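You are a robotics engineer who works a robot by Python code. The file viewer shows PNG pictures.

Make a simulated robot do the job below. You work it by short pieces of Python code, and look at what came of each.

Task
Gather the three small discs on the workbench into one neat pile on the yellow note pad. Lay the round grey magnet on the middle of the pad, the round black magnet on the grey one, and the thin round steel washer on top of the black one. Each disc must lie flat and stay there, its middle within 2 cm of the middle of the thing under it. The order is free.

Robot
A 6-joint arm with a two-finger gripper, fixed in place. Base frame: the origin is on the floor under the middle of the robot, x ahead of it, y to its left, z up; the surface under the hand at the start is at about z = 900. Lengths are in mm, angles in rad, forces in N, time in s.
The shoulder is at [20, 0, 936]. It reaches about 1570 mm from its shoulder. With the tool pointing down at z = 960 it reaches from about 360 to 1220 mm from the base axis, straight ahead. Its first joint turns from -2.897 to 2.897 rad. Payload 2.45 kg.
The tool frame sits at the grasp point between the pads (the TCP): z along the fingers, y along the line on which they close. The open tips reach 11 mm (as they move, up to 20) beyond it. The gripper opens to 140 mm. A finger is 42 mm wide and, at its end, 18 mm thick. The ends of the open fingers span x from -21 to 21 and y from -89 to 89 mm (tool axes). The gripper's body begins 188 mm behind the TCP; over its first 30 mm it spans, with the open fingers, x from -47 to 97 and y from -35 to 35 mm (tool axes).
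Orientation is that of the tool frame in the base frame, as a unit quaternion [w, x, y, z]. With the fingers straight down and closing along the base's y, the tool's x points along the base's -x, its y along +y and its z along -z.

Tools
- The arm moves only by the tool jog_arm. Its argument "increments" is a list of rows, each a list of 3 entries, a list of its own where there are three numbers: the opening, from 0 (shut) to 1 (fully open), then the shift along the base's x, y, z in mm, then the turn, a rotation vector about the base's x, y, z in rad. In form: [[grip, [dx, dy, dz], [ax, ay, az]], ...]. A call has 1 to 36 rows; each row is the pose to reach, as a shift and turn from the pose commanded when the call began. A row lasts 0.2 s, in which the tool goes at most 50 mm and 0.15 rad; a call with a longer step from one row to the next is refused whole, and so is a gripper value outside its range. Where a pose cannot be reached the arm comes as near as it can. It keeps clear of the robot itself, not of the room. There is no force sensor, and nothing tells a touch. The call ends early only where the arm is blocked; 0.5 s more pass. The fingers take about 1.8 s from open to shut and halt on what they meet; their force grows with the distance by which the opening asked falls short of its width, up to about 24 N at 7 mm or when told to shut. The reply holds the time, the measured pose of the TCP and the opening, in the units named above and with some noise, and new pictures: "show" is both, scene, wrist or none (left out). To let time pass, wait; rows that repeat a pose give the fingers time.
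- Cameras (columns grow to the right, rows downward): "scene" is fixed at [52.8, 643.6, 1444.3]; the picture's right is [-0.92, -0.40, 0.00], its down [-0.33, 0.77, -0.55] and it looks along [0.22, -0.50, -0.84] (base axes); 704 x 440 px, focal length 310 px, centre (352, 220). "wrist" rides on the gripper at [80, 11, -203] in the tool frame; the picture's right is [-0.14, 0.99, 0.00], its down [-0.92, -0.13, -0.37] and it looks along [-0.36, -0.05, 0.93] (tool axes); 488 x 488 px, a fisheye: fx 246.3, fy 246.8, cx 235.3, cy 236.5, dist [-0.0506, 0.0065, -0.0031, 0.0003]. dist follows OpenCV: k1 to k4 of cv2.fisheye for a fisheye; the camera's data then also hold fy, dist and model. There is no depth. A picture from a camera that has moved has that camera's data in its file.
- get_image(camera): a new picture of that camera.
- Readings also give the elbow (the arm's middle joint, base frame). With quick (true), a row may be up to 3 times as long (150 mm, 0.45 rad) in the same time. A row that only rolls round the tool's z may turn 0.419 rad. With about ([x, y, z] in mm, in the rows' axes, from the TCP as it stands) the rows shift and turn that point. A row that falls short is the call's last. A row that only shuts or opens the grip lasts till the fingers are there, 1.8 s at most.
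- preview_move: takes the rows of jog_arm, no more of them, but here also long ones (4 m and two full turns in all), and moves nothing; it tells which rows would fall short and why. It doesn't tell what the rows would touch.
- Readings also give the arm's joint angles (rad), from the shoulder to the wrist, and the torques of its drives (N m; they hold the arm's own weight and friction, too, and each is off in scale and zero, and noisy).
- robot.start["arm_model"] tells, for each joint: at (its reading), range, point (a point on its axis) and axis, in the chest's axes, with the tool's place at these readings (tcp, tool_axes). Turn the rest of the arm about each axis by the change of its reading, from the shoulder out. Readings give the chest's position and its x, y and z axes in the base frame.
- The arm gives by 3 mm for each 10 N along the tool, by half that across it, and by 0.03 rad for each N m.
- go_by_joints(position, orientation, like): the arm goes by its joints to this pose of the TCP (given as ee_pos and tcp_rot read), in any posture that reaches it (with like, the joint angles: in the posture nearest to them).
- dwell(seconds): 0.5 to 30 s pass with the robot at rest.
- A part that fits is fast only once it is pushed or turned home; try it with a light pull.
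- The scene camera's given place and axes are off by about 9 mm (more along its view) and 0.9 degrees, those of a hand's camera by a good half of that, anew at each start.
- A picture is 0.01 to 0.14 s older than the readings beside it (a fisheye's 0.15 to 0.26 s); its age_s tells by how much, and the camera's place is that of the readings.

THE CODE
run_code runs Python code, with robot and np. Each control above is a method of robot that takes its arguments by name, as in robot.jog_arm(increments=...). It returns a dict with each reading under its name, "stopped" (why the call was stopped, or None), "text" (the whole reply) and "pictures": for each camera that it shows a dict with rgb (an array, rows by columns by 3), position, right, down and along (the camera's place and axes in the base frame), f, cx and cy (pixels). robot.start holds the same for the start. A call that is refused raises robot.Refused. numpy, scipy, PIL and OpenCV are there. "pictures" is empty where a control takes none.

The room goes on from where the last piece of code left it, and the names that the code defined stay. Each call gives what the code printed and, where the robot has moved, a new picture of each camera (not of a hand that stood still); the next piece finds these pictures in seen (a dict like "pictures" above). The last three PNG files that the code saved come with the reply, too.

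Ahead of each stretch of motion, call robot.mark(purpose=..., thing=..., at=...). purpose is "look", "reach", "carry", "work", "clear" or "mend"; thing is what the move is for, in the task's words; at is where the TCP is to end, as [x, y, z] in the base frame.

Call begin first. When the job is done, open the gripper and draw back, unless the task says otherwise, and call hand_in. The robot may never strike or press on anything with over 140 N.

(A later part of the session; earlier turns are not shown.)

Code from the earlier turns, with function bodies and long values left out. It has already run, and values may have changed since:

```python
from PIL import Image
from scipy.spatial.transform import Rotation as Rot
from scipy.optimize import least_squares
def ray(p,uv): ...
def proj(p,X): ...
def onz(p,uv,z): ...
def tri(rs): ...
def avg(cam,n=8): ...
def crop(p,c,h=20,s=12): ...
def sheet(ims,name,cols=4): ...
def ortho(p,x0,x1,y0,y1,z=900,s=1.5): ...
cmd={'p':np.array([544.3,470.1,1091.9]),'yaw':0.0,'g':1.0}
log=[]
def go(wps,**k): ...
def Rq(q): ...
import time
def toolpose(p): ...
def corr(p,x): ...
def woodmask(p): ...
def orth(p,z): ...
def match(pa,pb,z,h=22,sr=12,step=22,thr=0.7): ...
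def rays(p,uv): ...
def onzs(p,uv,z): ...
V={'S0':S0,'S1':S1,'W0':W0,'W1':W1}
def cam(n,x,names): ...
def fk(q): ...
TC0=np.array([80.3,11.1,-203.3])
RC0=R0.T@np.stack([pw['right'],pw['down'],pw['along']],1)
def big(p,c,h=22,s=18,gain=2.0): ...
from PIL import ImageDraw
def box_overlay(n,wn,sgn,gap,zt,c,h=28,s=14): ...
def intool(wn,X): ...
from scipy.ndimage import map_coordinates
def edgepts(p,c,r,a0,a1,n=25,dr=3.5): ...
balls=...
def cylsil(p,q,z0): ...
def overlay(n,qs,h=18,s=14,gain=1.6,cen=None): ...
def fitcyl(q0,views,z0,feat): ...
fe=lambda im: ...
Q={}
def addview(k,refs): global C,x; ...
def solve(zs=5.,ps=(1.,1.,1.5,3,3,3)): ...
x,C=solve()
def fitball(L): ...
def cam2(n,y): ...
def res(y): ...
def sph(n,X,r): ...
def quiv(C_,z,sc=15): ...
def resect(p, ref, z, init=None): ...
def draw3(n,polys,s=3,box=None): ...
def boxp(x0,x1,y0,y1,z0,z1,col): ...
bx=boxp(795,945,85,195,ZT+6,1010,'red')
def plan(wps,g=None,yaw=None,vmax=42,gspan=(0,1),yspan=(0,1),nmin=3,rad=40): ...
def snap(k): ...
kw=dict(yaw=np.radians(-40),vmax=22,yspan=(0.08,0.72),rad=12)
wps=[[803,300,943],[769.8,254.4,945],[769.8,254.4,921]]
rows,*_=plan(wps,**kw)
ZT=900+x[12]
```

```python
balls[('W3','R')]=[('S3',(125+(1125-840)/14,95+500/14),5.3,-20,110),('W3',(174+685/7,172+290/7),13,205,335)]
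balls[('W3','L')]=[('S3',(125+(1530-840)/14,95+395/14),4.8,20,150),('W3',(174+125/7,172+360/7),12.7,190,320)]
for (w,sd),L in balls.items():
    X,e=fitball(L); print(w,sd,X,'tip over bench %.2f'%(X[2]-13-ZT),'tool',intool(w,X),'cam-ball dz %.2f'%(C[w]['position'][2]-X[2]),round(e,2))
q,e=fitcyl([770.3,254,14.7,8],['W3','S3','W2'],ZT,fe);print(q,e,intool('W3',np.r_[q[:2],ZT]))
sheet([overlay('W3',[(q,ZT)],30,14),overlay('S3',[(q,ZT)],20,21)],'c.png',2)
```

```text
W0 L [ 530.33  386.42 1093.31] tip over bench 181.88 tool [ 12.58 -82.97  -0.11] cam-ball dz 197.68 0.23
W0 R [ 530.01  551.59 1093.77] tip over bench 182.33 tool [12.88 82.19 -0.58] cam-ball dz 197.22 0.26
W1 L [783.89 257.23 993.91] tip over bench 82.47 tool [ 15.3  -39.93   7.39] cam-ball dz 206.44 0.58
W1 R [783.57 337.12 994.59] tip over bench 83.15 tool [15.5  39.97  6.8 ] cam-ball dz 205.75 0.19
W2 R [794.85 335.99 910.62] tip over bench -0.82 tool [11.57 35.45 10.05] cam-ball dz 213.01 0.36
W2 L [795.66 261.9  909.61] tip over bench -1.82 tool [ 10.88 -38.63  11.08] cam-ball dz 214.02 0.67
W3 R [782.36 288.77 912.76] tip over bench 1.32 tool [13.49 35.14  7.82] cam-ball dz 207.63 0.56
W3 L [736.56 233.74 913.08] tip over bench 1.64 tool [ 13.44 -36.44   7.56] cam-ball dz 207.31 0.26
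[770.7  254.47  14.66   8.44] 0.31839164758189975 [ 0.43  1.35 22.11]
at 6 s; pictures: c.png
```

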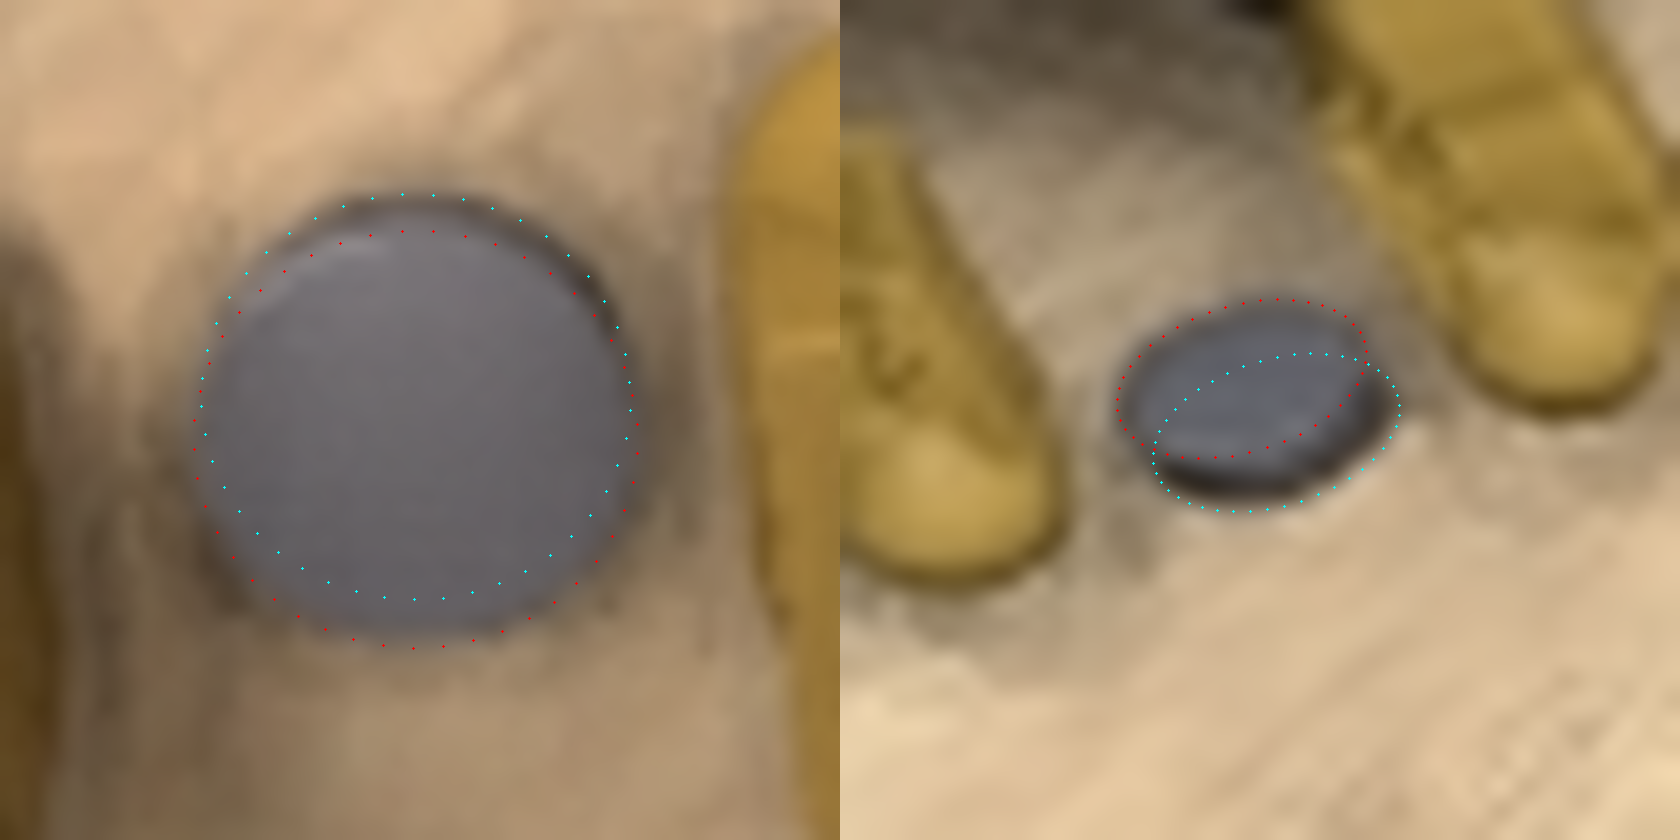

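```python
def grip(g,d=(0,0,0),hold=1):
    d=[float(a) for a in d]; rows=[]
    if any(d): rows.append([float(cmd['g']+(g-cmd['g'])*0.3),d,[0,0,0]])
    rows+=[[float(g),d,[0,0,0]]]*hold
    r=robot.jog_arm(increments=rows,show='none'); cmd['p']=cmd['p']+d; cmd['g']=g; log.append(r); print(r['stopped'],r['text']); return r
robot.mark(purpose='reach',thing='round grey magnet',at=[770,255,920])
r=grip(0.155,(0.3,0.9,-0.7)); time.sleep(0.3); snap(4)
C['W4']=corr(V['W4'],x);C['S4']=corr(V['S4'],x)
sheet([big(V['W4'],(234,232),60,7,1.5)[0],big(V['S4'],(155,125),30,14,1.7)[0]],'c.png',2)
```

```text
None t: 7.8
ee_pos: [771.6, 254.3, 920.3]
tcp_rot: [0.0, 0.34, 0.94, 0.0]
finger_gap: 29.0
joint angles: [-0.325, 0.433, 0.0, 1.826, 0.002, 0.885, 1.019]
joint torques: [-1.0, -58.07, 3.48, -14.96, 0.12, -0.54, 0.02]
elbow: [341.1, 108.2, 1553.0]
joints allow a turn about the tool's z of: [1.92, -4.014]
chest position: [0.5, 0.4, 935.1]
chest axes: [[1.0, 0.0, -0.0001], [0.0, 1.0, -0.0001], [0.0001, 0.0001, 1.0]]
tool [770.46 253.21 920.16] [-1.64  3.17  3.08]
at 8 s; pictures: scene, wrist, c.png
```

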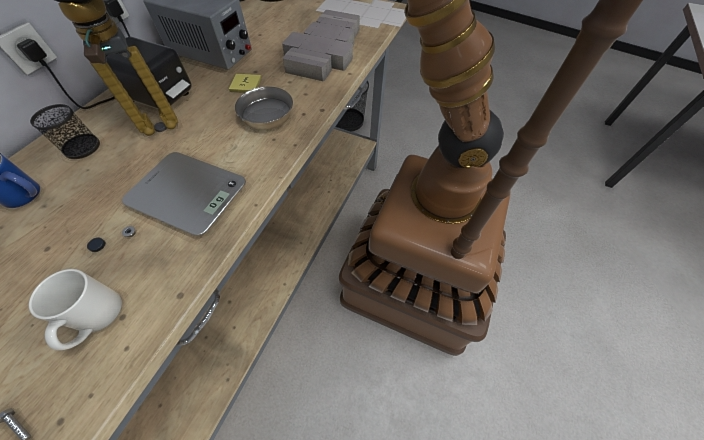

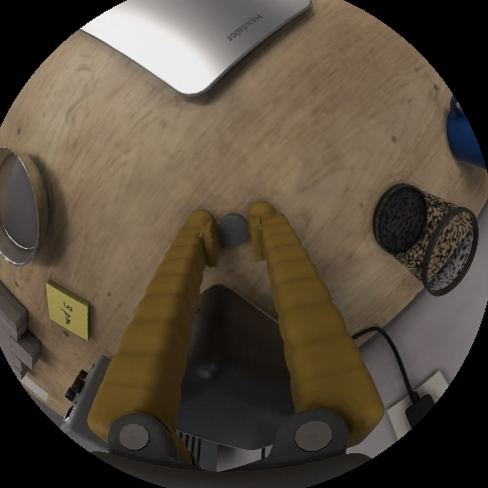

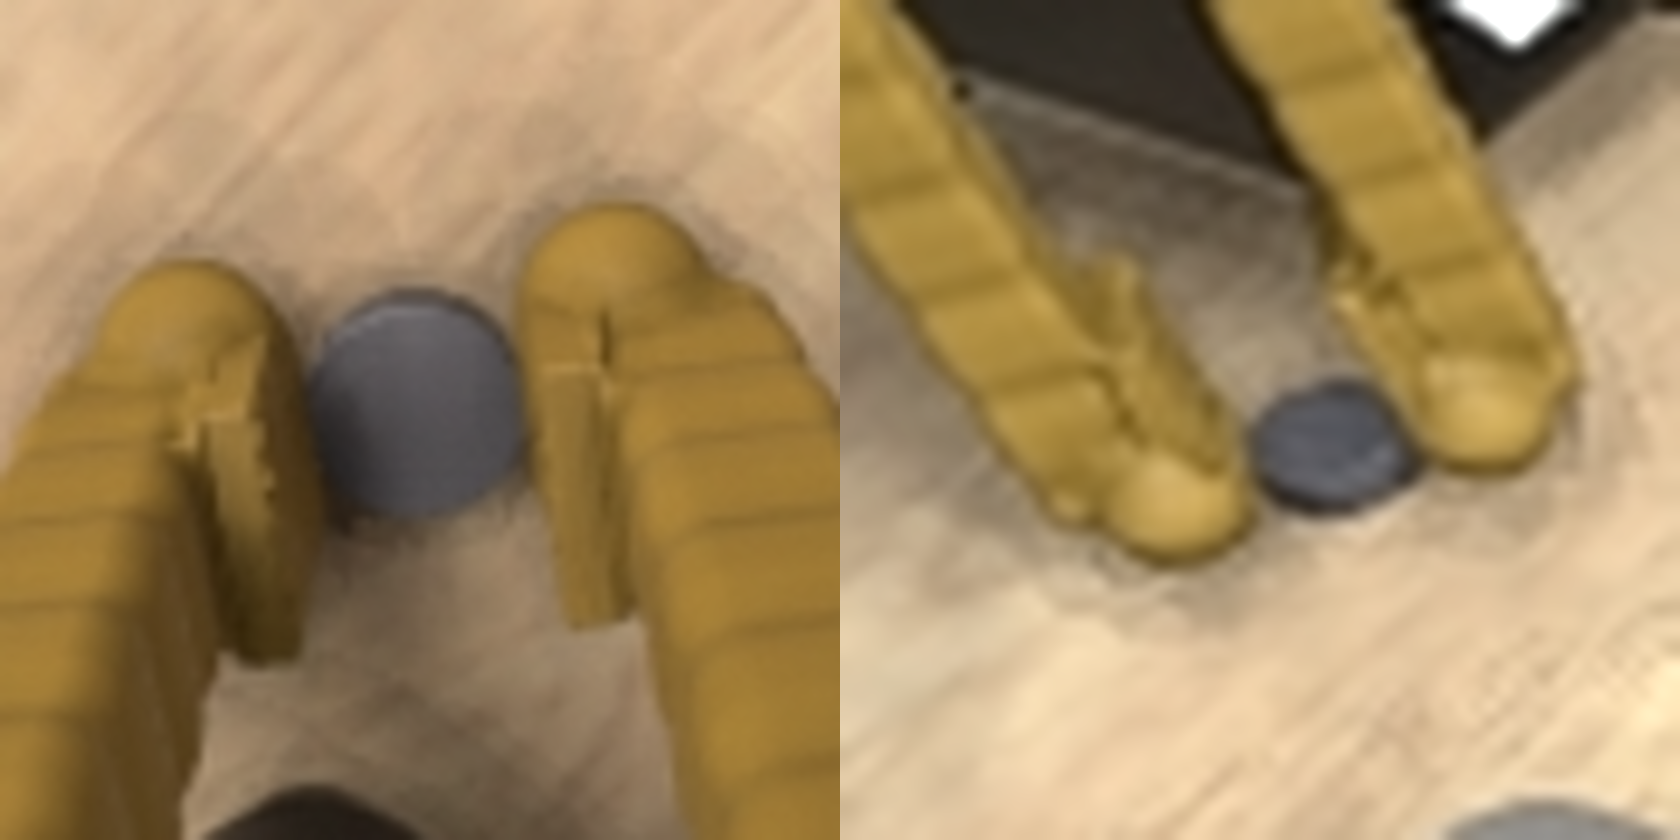

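```python
def padpts(q,z):
    c,s=np.cos(q[2]),np.sin(q[2]); h=q[3]/2; k=q[5]/2
    return np.array([[q[0]+c*a*h-s*b*k,q[1]+s*a*h+c*b*k,z] for a,b in [(-1,1),(1,1),(1,-1),(-1,-1)]])
def fitpad(q0,views,skip={}):
    q=np.array(q0,float)
    for it in range(3):
        E=[]
        for n in views:
            im=V[n]['rgb']; f=im[...,1]*1.0-0.6*im[...,2]-0.25*im[...,0]
            P=padpts(q,q[4]); cen=proj(C[n],P.mean(0))
            for i in range(4):
                if i in skip.get(n[0],()): continue
                for t in np.linspace(.15,.85,9):
                    X=P[i]*(1-t)+P[(i+1)%4]*t; u=proj(C[n],X); tg=proj(C[n],X+(P[(i+1)%4]-P[i])*.01)-u; nv=np.array([tg[1],-tg[0]])/np.linalg.norm(tg)
                    if nv@(u-cen)<0: nv=-nv
                    s_=np.arange(-2.5,2.5,.1); pr=map_coordinates(f,[u[1]+s_*nv[1]-.5,u[0]+s_*nv[0]-.5],order=3); g=-np.gradient(pr); w=np.clip(g-.6*g.max(),0,None)
                    if w.sum()>0: E.append((n,i,t,nv,u@nv+(w*s_).sum()/w.sum()))
        def res(q):
            P=padpts(q,q[4]); return np.array([proj(C[n],P[i]*(1-t)+P[(i+1)%4]*t)@nv-d for n,i,t,nv,d in E])
        s=least_squares(res,q,loss='soft_l1',f_scale=.2); q=s.x
    return q,np.std(s.fun)
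qp,e=fitpad([679,-1.3,np.radians(21),76,908,76],['W0','W1','W3','S1'],{'S':(3,)}); print(qp,e,'thick',qp[4]-ZT)
def padov(n,h=35,s=10):
    P=padpts(qp,qp[4]);Pb=padpts(qp,ZT); c=proj(C[n],P.mean(0)).round().astype(int)
    return draw3(n,[(np.r_[P,P[:1]],'red'),(np.r_[Pb,Pb[:1]],'cyan')],s,(c[0]-h,c[1]-h,c[0]+h,c[1]+h))
sheet([padov(n) for n in ['W0','W1','W3','S1']],'c.png',2)
```

```text
[676.42   1.02   0.34  75.99 908.42  76.4 ] 0.1835405086917965 thick 9.980780001197672
at 8 s; pictures: c.png
```

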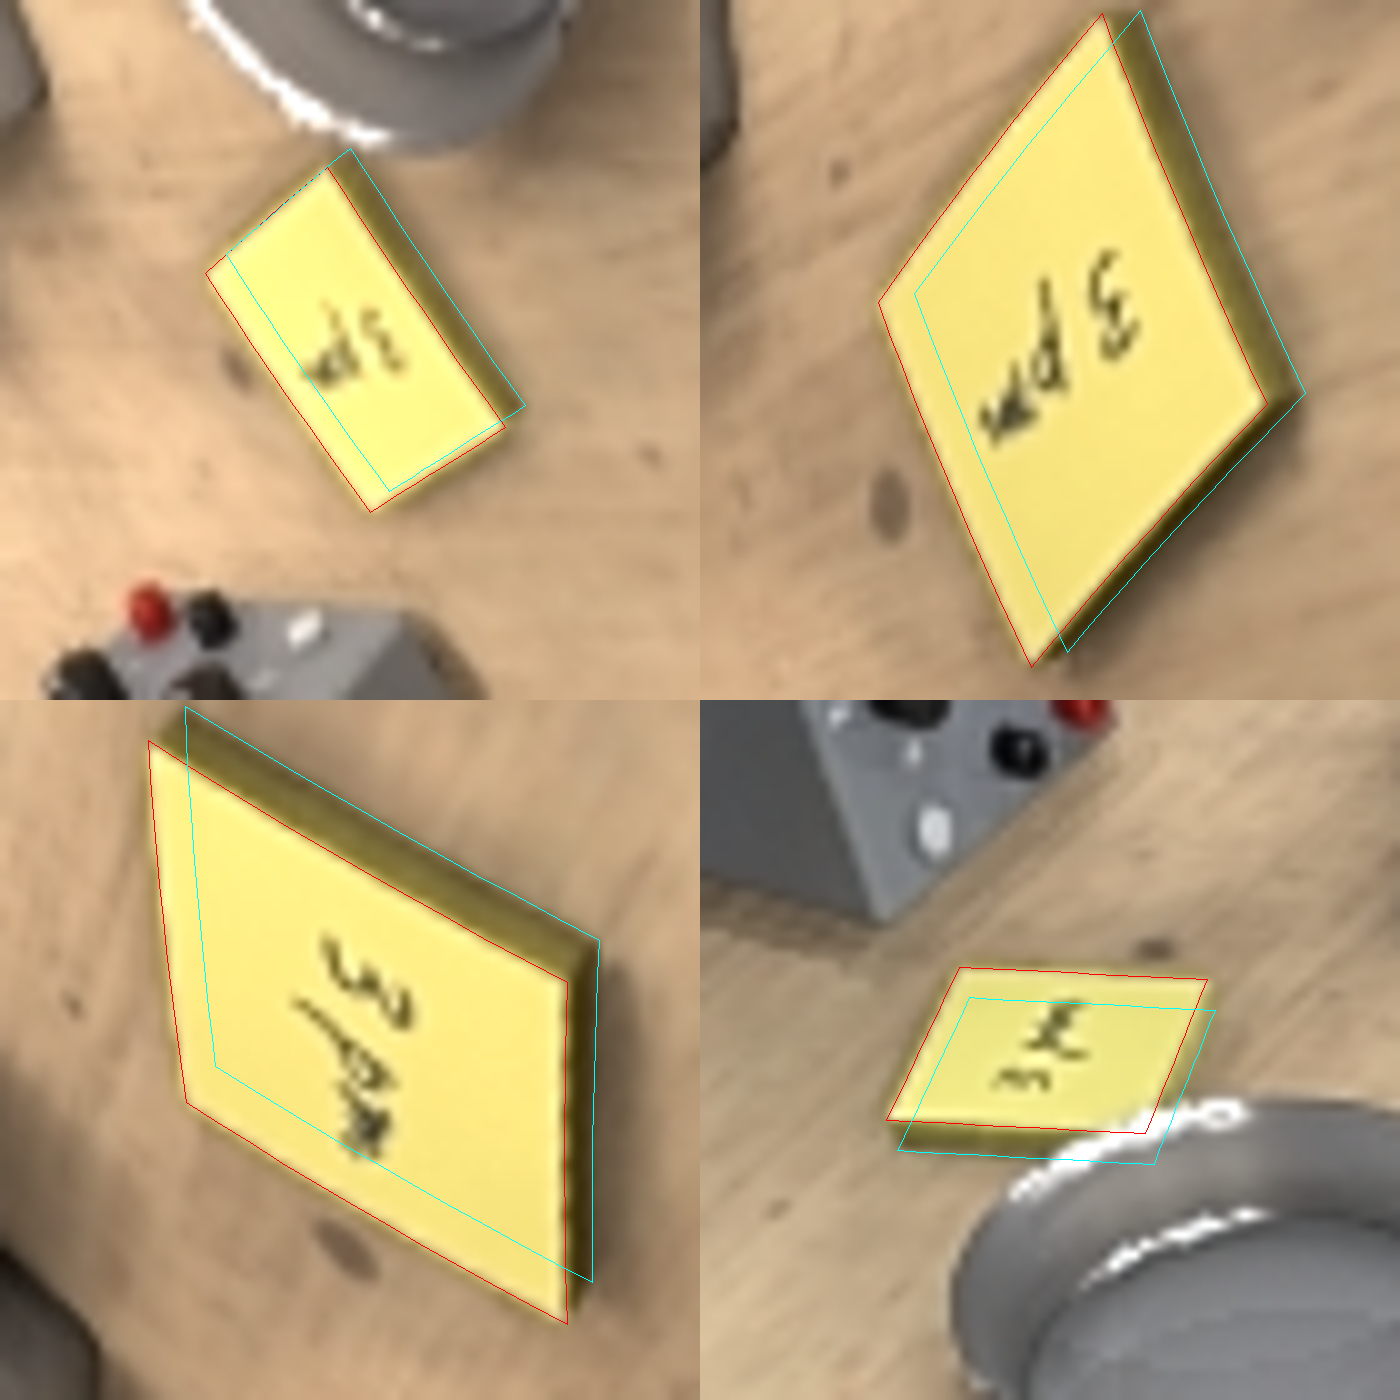

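```python
robot.mark(purpose='carry',thing='round grey magnet',at=[676.5,1,930.5])
r=go([[767,253,955],[690,190,972],[676.5,1,972],[676.5,1,946]],vmax=40,rad=[22,60,22]); time.sleep(0.3); snap(5); addview(5,['W1','W3','S1'])
ZT=900+x[12]
sheet([big(V['W5'],(234,232),60,7,1.5)[0],big(V['S5'],(243,76),30,14,1.7)[0]],'c.png',2)
```

```text
13 rows; cmd [676.5   1.  946. ] stopped None
t: 10.7
ee_pos: [676.4, 0.8, 945.3]
tcp_rot: [0.0, 0.34, 0.94, 0.0]
finger_gap: 29.0
joint angles: [-0.002, 0.25, 0.0, 2.065, 0.002, 0.829, 0.695]
joint torques: [-0.97, -44.52, 3.5, -14.65, 0.13, -0.27, -0.04]
elbow: [241.0, 2.0, 1603.6]
joints allow a turn about the tool's z of: [2.269, -3.665]
chest position: [0.5, 0.3, 935.1]
chest axes: [[1.0, 0.0, -0.0001], [0.0, 1.0, 0.0], [0.0001, 0.0, 1.0]]
tool [675.09   1.56 945.72] [-0.94  4.94  5.27]
W1 W5 75
W3 W5 50
S1 W5 87
wrist [ 1.86  0.05  3.83 -0.99 -1.83 -2.2 ] scene [ -1.04  -5.11 -11.67  -6.57   2.96  -9.88] z 898.7665882778485 rms 0.3244435058442624
[[ 1.19  0.49 -2.23 -1.44  1.28 -0.64]
 [-1.99  0.38 -1.22  3.84  0.26 -0.67]
 [ 0.62 -0.48  3.07 -0.85  0.02  0.39]
 [-0.58  0.27 -0.14 -0.88 -1.33  0.96]
 [-0.    0.   -0.    0.   -0.    0.  ]
 [ 0.69 -0.6   0.04 -2.16  1.7   0.15]]
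at 11 s; pictures: scene, wrist, c.png
```

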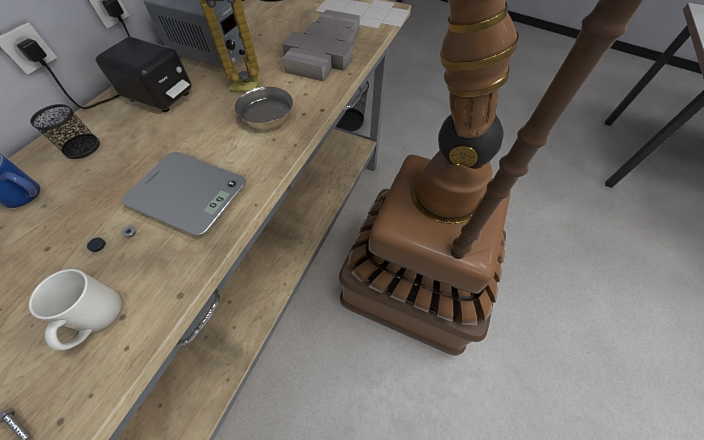

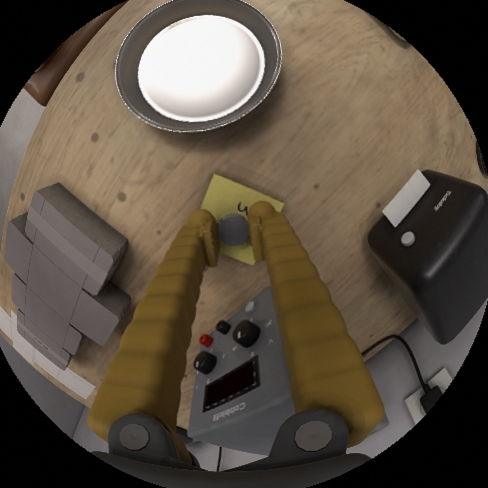

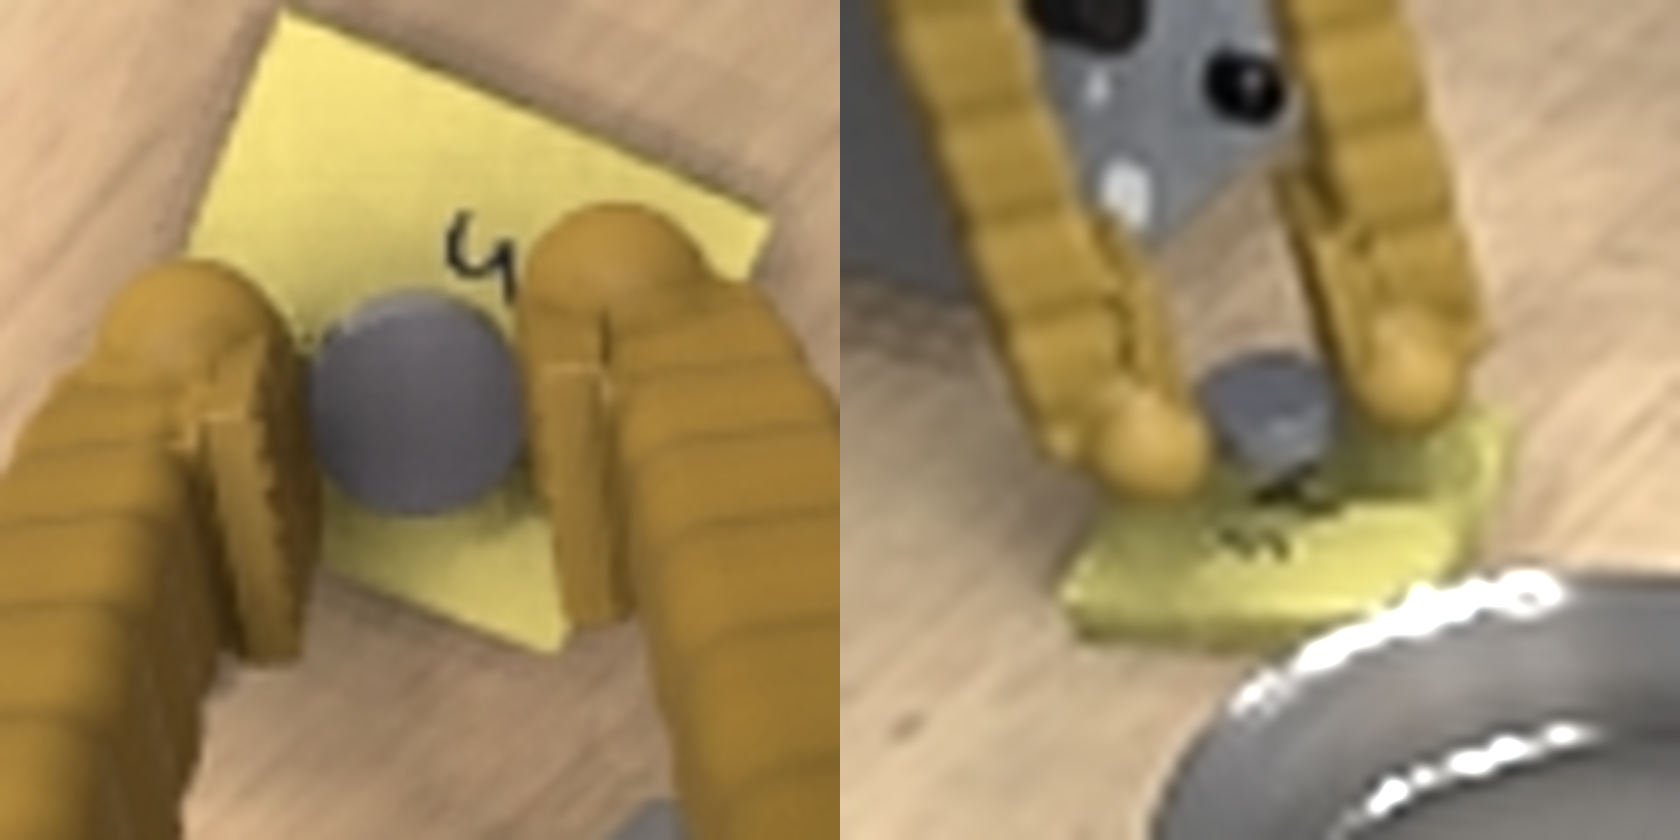

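```python
c=[onz(C['W5'],np.array(u)/7+(174,172),ZT+10) for u in [(282,7),(773,220),(558,656)]]
print(c,np.linalg.norm(c[0]-c[1]),np.linalg.norm(c[1]-c[2])); pc=(c[0]+c[2])/2
hb5=C['W5']['position'][2]-ZT; hb4=C['W3']['position'][2]-ZT-0.39
mg=onz(C['W5'],np.array((416,408))/7+(174,172),ZT+8+(hb5-hb4))
print('pad',pc,'magnet',mg,'lifted',hb5-hb4)
d=pc-mg
tgt=cmd['p']+np.array([d[0],d[1],-(hb5-hb4-10)+0.2]); print(tgt)
assert np.abs(d[:2]).max()<5 and 929<tgt[2]<932
robot.mark(purpose='carry',thing='round grey magnet',at=[float(t) for t in tgt])
r=go([tgt],vmax=9); time.sleep(0.3); snap(6)
C['W6']=corr(V['W6'],x);C['S6']=corr(V['S6'],x)
e,n,C['W6']=resect(V['W6'],C['W5'],ZT); print(e,n,'lifted',C['W6']['position'][2]-ZT-hb4)
sheet([big(V['W6'],(234,232),60,7,1.5)[0],big(V['S6'],(243,76),30,14,1.7)[0]],'c.png',2)
```

```text
[array([627.18,  25.88, 908.77]), array([698.68,  50.76, 908.77]), array([724.4 , -20.42, 908.77])] 75.70584057868474 75.6811211445154
pad [675.79   2.73 908.77] magnet [674.83   1.56 932.62] lifted 25.85461853287927
[677.45   2.17 930.35]
3 rows; cmd [677.45   2.17 930.35] stopped None
t: 11.5
ee_pos: [679.4, 1.4, 930.3]
tcp_rot: [0.0, 0.34, 0.94, 0.0]
finger_gap: 29.0
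joint angles: [-0.002, 0.267, 0.0, 2.075, 0.002, 0.801, 0.695]
joint torques: [-2.05, -43.26, 3.09, -12.71, 0.38, -0.51, -0.08]
elbow: [252.6, 1.2, 1598.9]
joints allow a turn about the tool's z of: [2.269, -3.665]
chest position: [0.5, 0.3, 935.1]
chest axes: [[1.0, 0.0, 0.0], [0.0, 1.0, 0.0], [0.0, 0.0, 1.0]]
tool [678.32   1.28 931.81] [0.18 3.41 4.16]
[-0.32  0.15 -2.6  -1.67  2.17  1.02] 136 lifted 9.275662593416996
at 12 s; pictures: scene, wrist, c.png
```

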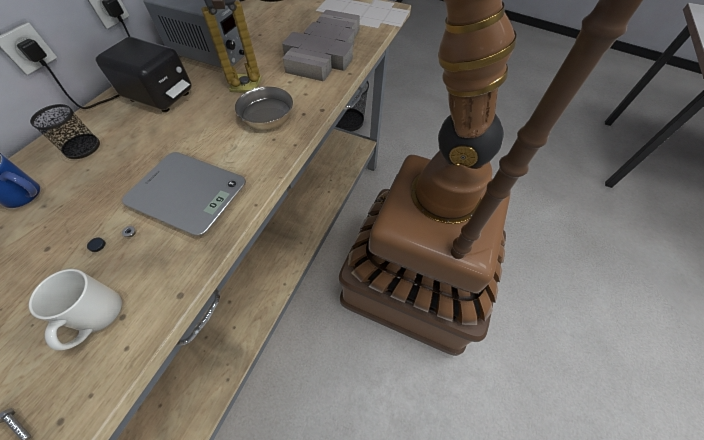

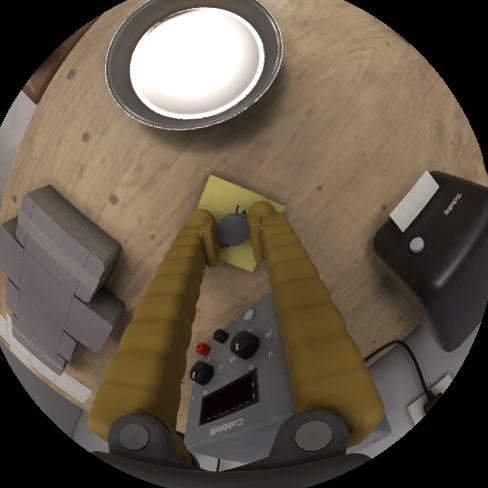

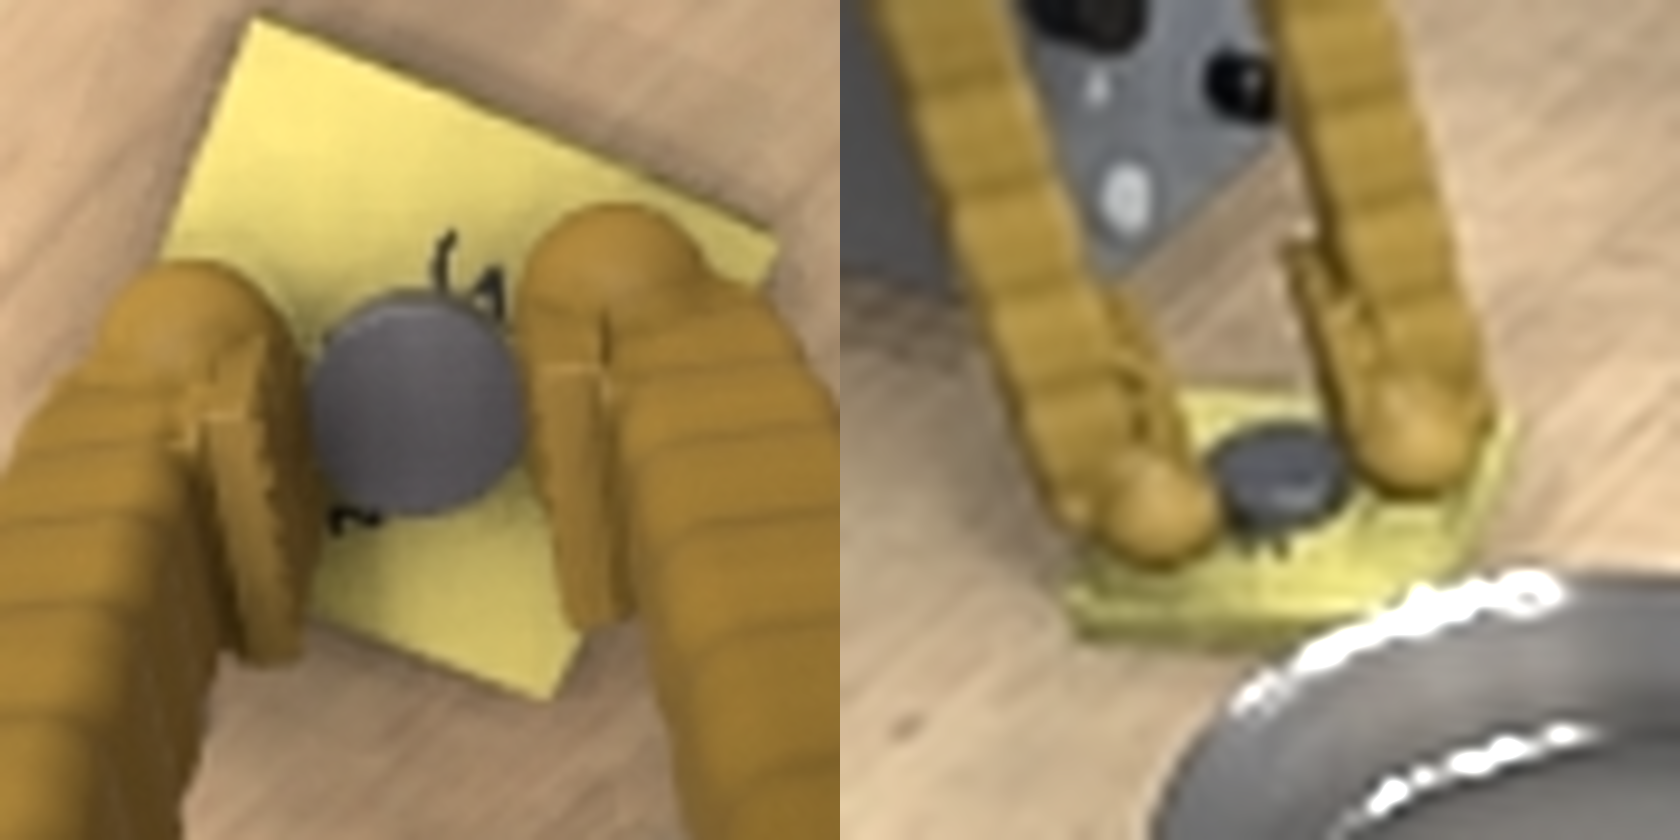

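```python
Q['black'],e=fitcyl([639,580,14,8],['W0','W1','S0','S1'],ZT,fe); print(Q['black'],e)
print('washer',tri([ray(C['W0'],(275.6,221.5)),ray(C['W1'],(353+385/14,35+(1065-720)/14))]))
print('scale edge',[tri([ray(C['W0'],a),ray(C['W1'],b)])[0] for a,b in [((746/3,790/3),(1080/3,293/3))]], onz(C['W0'],(735/3,600/3),ZT+18))
robot.mark(purpose='clear',thing='round grey magnet',at=[677,2,965])
r=grip(0.32)
r=robot.mark(purpose='reach',thing='round black magnet',at=[639,580,920])
b=Q['black']
r=go([[677.4,2.2,990],[b[0],b[1],990],[b[0],b[1],950]],yaw=np.radians(25),vmax=47,rad=[36,40],yspan=(0.15,0.85)); time.sleep(0.3); snap(7); addview(7,['W0','W1','S1'])
ZT=900+x[12]
sheet([big(V['W7'],(234,222),60,7,1.5)[0],big(V['S7'],(100,230),42,10,1.7)[0],big(V['S7'],(243,80),21,20,1.7)[0]],'c.png',2)
```

```text
[639.2  579.22  13.79   8.93] 0.22245434043272516
washer (array([598.74, 530.43, 908.06]), [np.float64(0.12578037259049138), np.float64(0.12578037259039568)])
scale edge [array([665.7 , 476.95, 914.21])] [554.2  484.6  916.77]
None t: 12.5
ee_pos: [679.6, 1.4, 930.0]
tcp_rot: [0.0, 0.341, 0.94, 0.0]
finger_gap: 45.1
joint angles: [-0.002, 0.267, 0.0, 2.075, 0.0, 0.799, 0.696]
joint torques: [-1.88, -43.82, 2.87, -13.81, 0.2, -0.22, 0.04]
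elbow: [252.6, 1.2, 1598.9]
joints allow a turn about the tool's z of: [2.269, -3.665]
chest position: [0.5, 0.3, 935.1]
chest axes: [[1.0, 0.0, -0.0001], [0.0, 1.0, 0.0], [0.0001, 0.0, 1.0]]
18 rows; cmd [639.2  579.22 950.  ] stopped None
t: 16.5
ee_pos: [639.5, 579.4, 949.2]
tcp_rot: [-0.001, -0.215, 0.977, 0.001]
finger_gap: 44.3
joint angles: [-0.75, 0.478, 0.0, 1.682, 0.003, 0.981, 0.316]
joint torques: [-1.68, -63.83, 3.55, -17.06, 0.25, -0.44, -0.09]
elbow: [288.2, 246.3, 1536.0]
joints allow a turn about the tool's z of: [2.618, -3.316]
chest position: [0.5, 0.4, 935.1]
chest axes: [[1.0, 0.0, -0.0001], [0.0, 1.0, -0.0001], [0.0001, 0.0001, 1.0]]
tool [640.46 578.76 950.04] [ 0.46  1.89 -3.32]
W0 W7 101
W1 W7 85
S1 W7 109
wrist [ 2.08  0.22  4.17 -0.66 -2.09 -2.11] scene [ -1.88  -5.38 -11.02  -6.35   3.06  -9.67] z 899.1518949577307 rms 0.32273977249451563
[[ 1.45  0.17 -2.05 -1.48  0.8  -0.61]
 [-1.99  0.21 -0.89  3.77 -0.11 -0.57]
 [ 0.61 -0.68  3.49 -0.85 -0.35  0.51]
 [-0.61  0.26  0.28 -1.13 -1.71  1.07]
 [-0.   -0.    0.    0.   -0.   -0.  ]
 [ 0.72 -0.36  0.45 -2.2   1.41  0.23]
 [-0.   -0.    0.    0.   -0.    0.  ]
 [-0.28  0.45 -1.78 -1.01  1.78 -0.5 ]]
at 17 s; pictures: scene, wrist, c.png
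```

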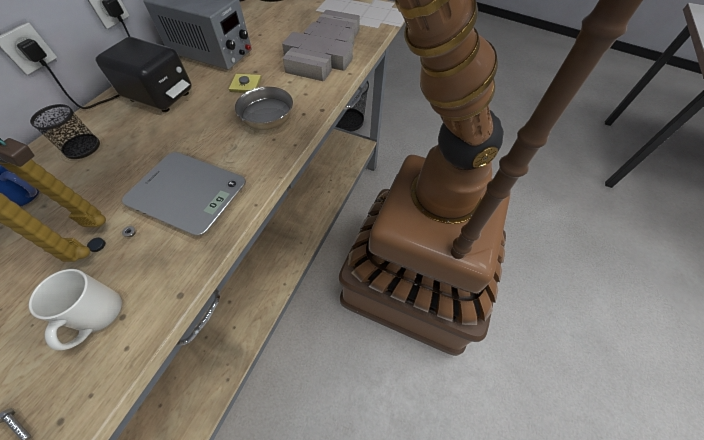

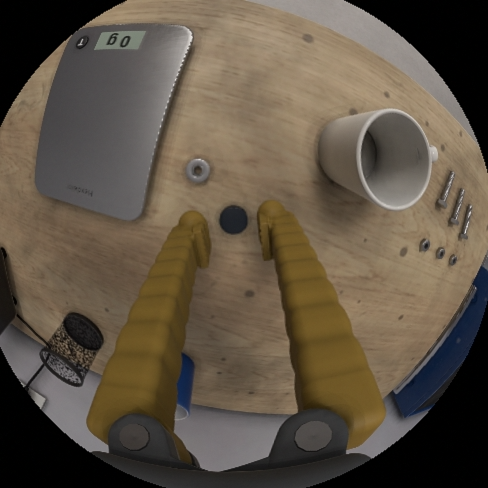

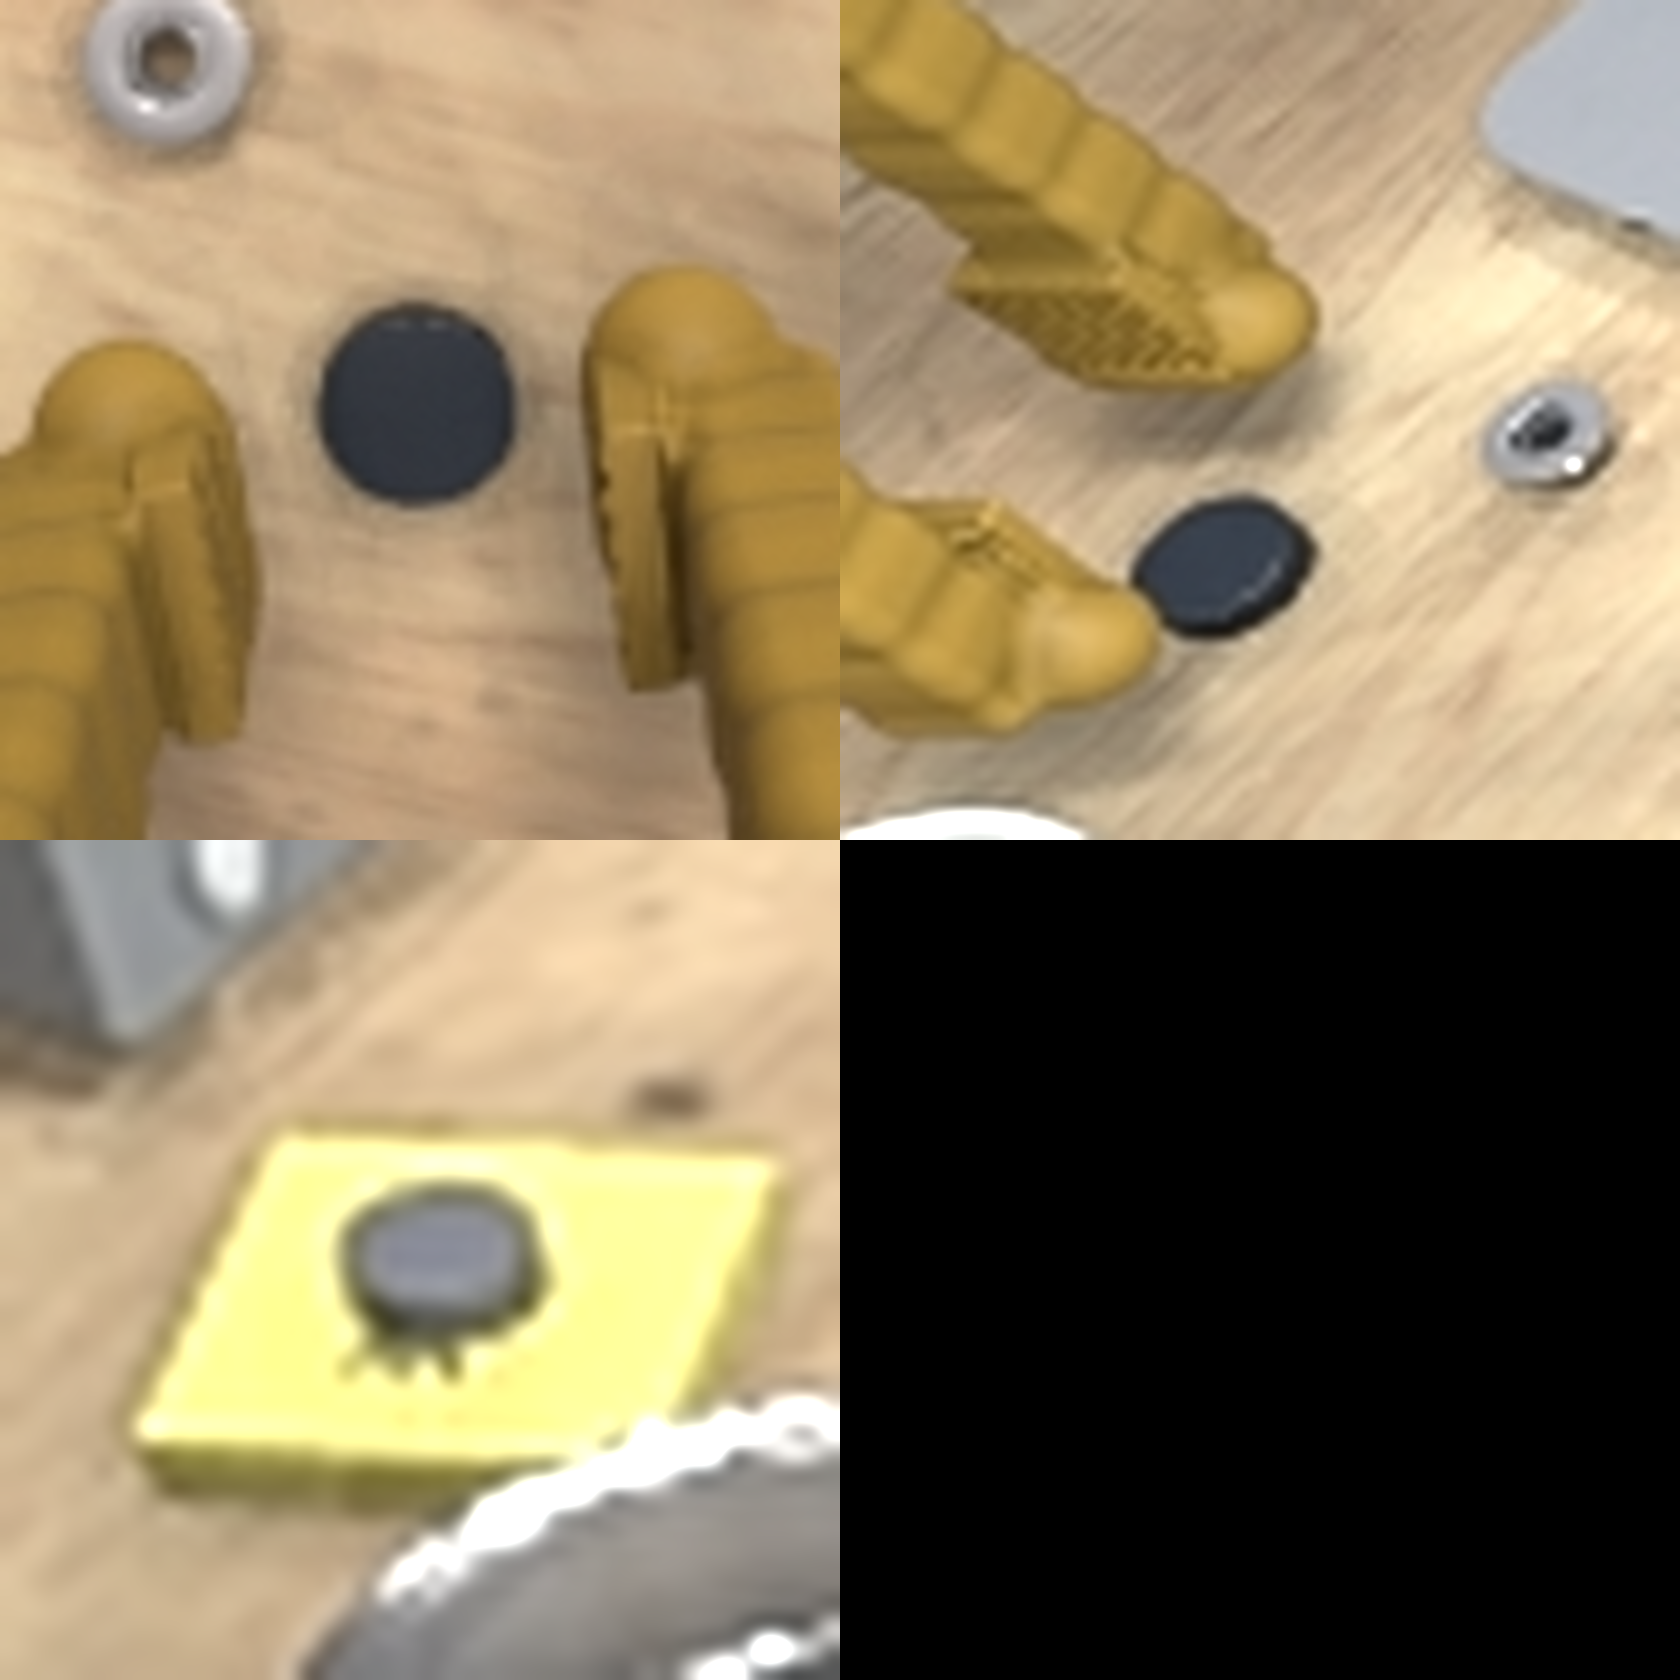

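```python
def toolC(p):
    Rc=np.stack([p['right'],p['down'],p['along']],1)@Rot.from_rotvec(x[3:6]/1000).as_matrix().T
    pos=p['position']-Rc@x[:3]; R=Rc@RC0.T
    return pos-R@TC0,R
e,n,C['W4']=resect(V['W4'],C['W3'],ZT); e,n,C['W6']=resect(V['W6'],C['W5'],ZT)
for n in ['W3','W4','W5','W6','W7']:
    tp,R=toolC(C[n]); print(n,tp,'h',tp[2]-ZT, 'tilt',R[:2,2]*1000)
tp4,R4=toolC(C['W4']); mg4=onz(C['W4'],np.array((416,408))/7+(174,172),ZT+8); G=R4.T@(mg4-tp4); H4=tp4[2]-ZT; print('held grey top in tool',G)
Q['black'],e=fitcyl([639,580,14,8],['W0','W1','W7','S0','S1'],ZT,fe); print(Q['black'],e)
tp,R=toolC(C['W7']); d=np.r_[Q['black'][:2]-tp[:2],H4-(tp[2]-ZT)]; print(d)
tgt=cmd['p']+d; print(tgt)
assert np.abs(d[:2]).max()<5
tgt[2]=np.clip(tgt[2],920.0,921.2)
robot.mark(purpose='reach',thing='round black magnet',at=[float(t) for t in tgt])
r=go([tgt],vmax=13); time.sleep(0.3); snap(8)
C['S8']=corr(V['S8'],x); e,n,C['W8']=resect(V['W8'],C['W7'],ZT); tp,R=toolC(C['W8']); print(tp,'h',tp[2]-ZT,'black in tool',R.T@(np.r_[Q['black'][:2],ZT]-tp))
sheet([big(V['W8'],(234,232),60,7,1.5)[0],big(V['S8'],(100,235),42,10,1.7)[0]],'c.png',2)
```

```text
W3 [769.63 253.37 920.82] h 21.672260467936212 tilt [-2.27  1.09]
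W4 [770.03 253.54 918.86] h 19.704092630789546 tilt [-1.53 -0.57]
W5 [675.82   1.21 946.17] h 47.022750687496 tilt [-5.83  0.19]
W6 [678.03   1.67 929.64] h 30.488041194981406 tilt [-4.37  0.56]
W7 [640.18 579.21 948.26] h 49.10852138379016 tilt [-3.65 -1.32]
held grey top in tool [ 1.43  0.14 11.71]
[639.62 578.91  14.14   8.33] 0.25557322744461836
[ -0.57  -0.3  -29.4 ]
[638.63 578.92 920.6 ]
5 rows; cmd [638.63 578.92 920.6 ] stopped None
t: 17.8
ee_pos: [639.0, 578.7, 919.7]
tcp_rot: [-0.001, -0.215, 0.977, 0.001]
finger_gap: 44.3
joint angles: [-0.75, 0.497, 0.0, 1.709, 0.003, 0.935, 0.316]
joint torques: [-1.1, -63.75, 3.19, -15.82, 0.06, -0.33, -0.01]
elbow: [292.2, 256.0, 1528.2]
joints allow a turn about the tool's z of: [2.618, -3.316]
chest position: [0.5, 0.4, 935.1]
chest axes: [[1.0, 0.0, -0.0001], [0.0, 1.0, -0.0001], [0.0001, 0.0001, 1.0]]
tool [638.67 579.37 920.12] [ 1.36  2.05 -3.81]
[638.68 578.78 919.16] h 20.011766890105264 black in tool [-0.97 -0.3  20.01]
at 18 s; pictures: scene, wrist, c.png
```

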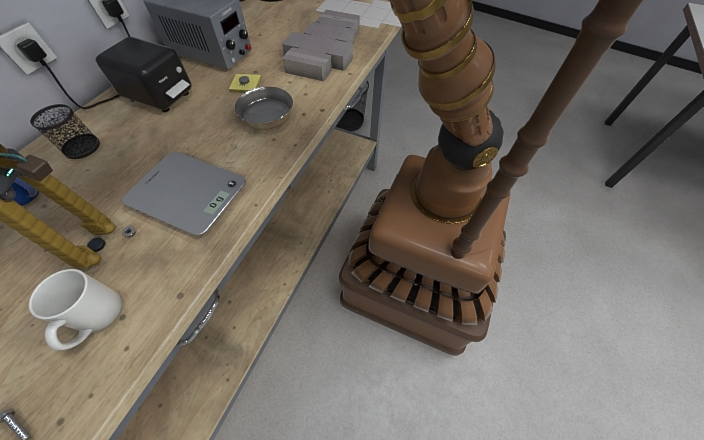

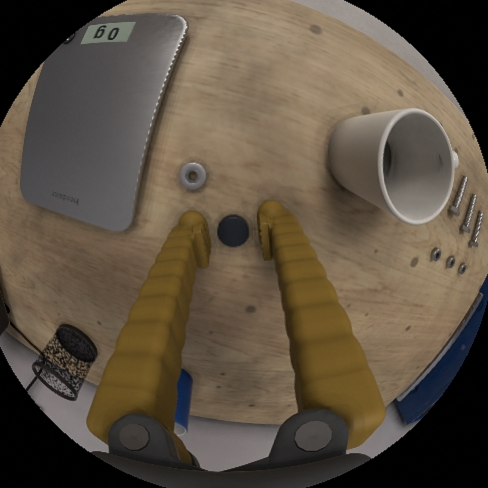

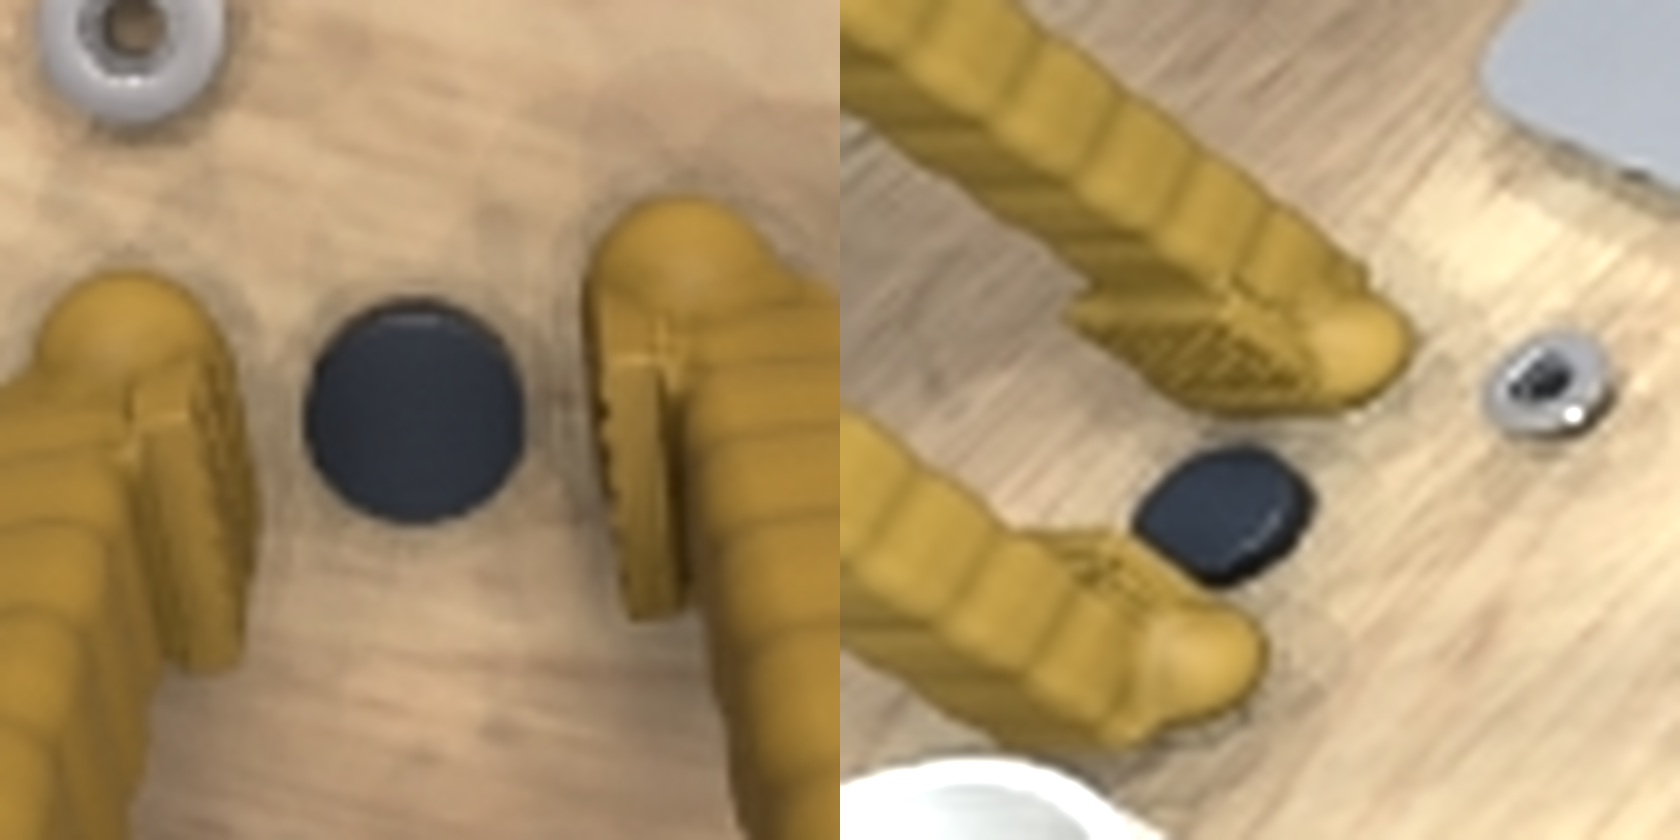

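```python
r=grip(0.148); time.sleep(0.2); snap(9)
C['S9']=corr(V['S9'],x); e,n,C['W9']=resect(V['W9'],C['W7'],ZT); tp9,R9=toolC(C['W9']); H9=tp9[2]-ZT; print('h',H9)
assert 24<r['finger_gap']<31
robot.mark(purpose='carry',thing='round black magnet',at=[677,2,939])
r=go([[638.6,578.9,990],[677,2,990],[677,2,958]],yaw=np.radians(-40),vmax=45,rad=[40,40],yspan=(0.15,0.85)); time.sleep(0.3); snap(10)
C['S10']=corr(V['S10'],x); e,n,C['W10']=resect(V['W10'],C['W5'],ZT); tp,R=toolC(C['W10']); print(tp,'h',tp[2]-ZT,n)
sheet([big(V['W9'],(234,232),42,10,1.5)[0],big(V['W10'],(234,232),42,10,1.5)[0],big(V['S10'],(243,72),21,20,1.7)[0]],'c.png',2)
```

```text
None t: 19.2
ee_pos: [639.2, 578.7, 919.9]
tcp_rot: [0.0, -0.215, 0.977, 0.0]
finger_gap: 28.7
joint angles: [-0.752, 0.497, 0.0, 1.709, 0.0, 0.935, 0.319]
joint torques: [-0.95, -62.43, 2.7, -15.74, 0.07, -0.5, -0.07]
elbow: [292.2, 256.0, 1528.2]
joints allow a turn about the tool's z of: [2.618, -3.316]
chest position: [0.5, 0.4, 935.1]
chest axes: [[1.0, 0.0, -0.0001], [0.0, 1.0, -0.0001], [0.0001, 0.0001, 1.0]]
tool [638.78 579.34 920.31] [-0.65  1.3  -4.11]
h 19.717804740926454
19 rows; cmd [677.   2. 958.] stopped None
t: 23.3
ee_pos: [677.0, 0.7, 956.3]
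tcp_rot: [-0.001, 0.342, 0.94, -0.002]
finger_gap: 28.7
joint angles: [-0.003, 0.243, 0.0, 2.051, -0.005, 0.852, 0.705]
joint torques: [-1.1, -45.42, 3.24, -15.15, 0.13, -0.27, -0.08]
elbow: [235.9, 2.5, 1606.6]
joints allow a turn about the tool's z of: [2.269, -3.665]
chest position: [0.5, 0.3, 935.1]
chest axes: [[1.0, 0.0, -0.0001], [0.0, 1.0, 0.0], [0.0001, 0.0, 1.0]]
tool [679.45   2.12 956.89] [-5.4  -0.31  0.48]
[678.01   0.79 957.93] h 58.781528053368675 141
at 23 s; pictures: scene, wrist, c.png
```

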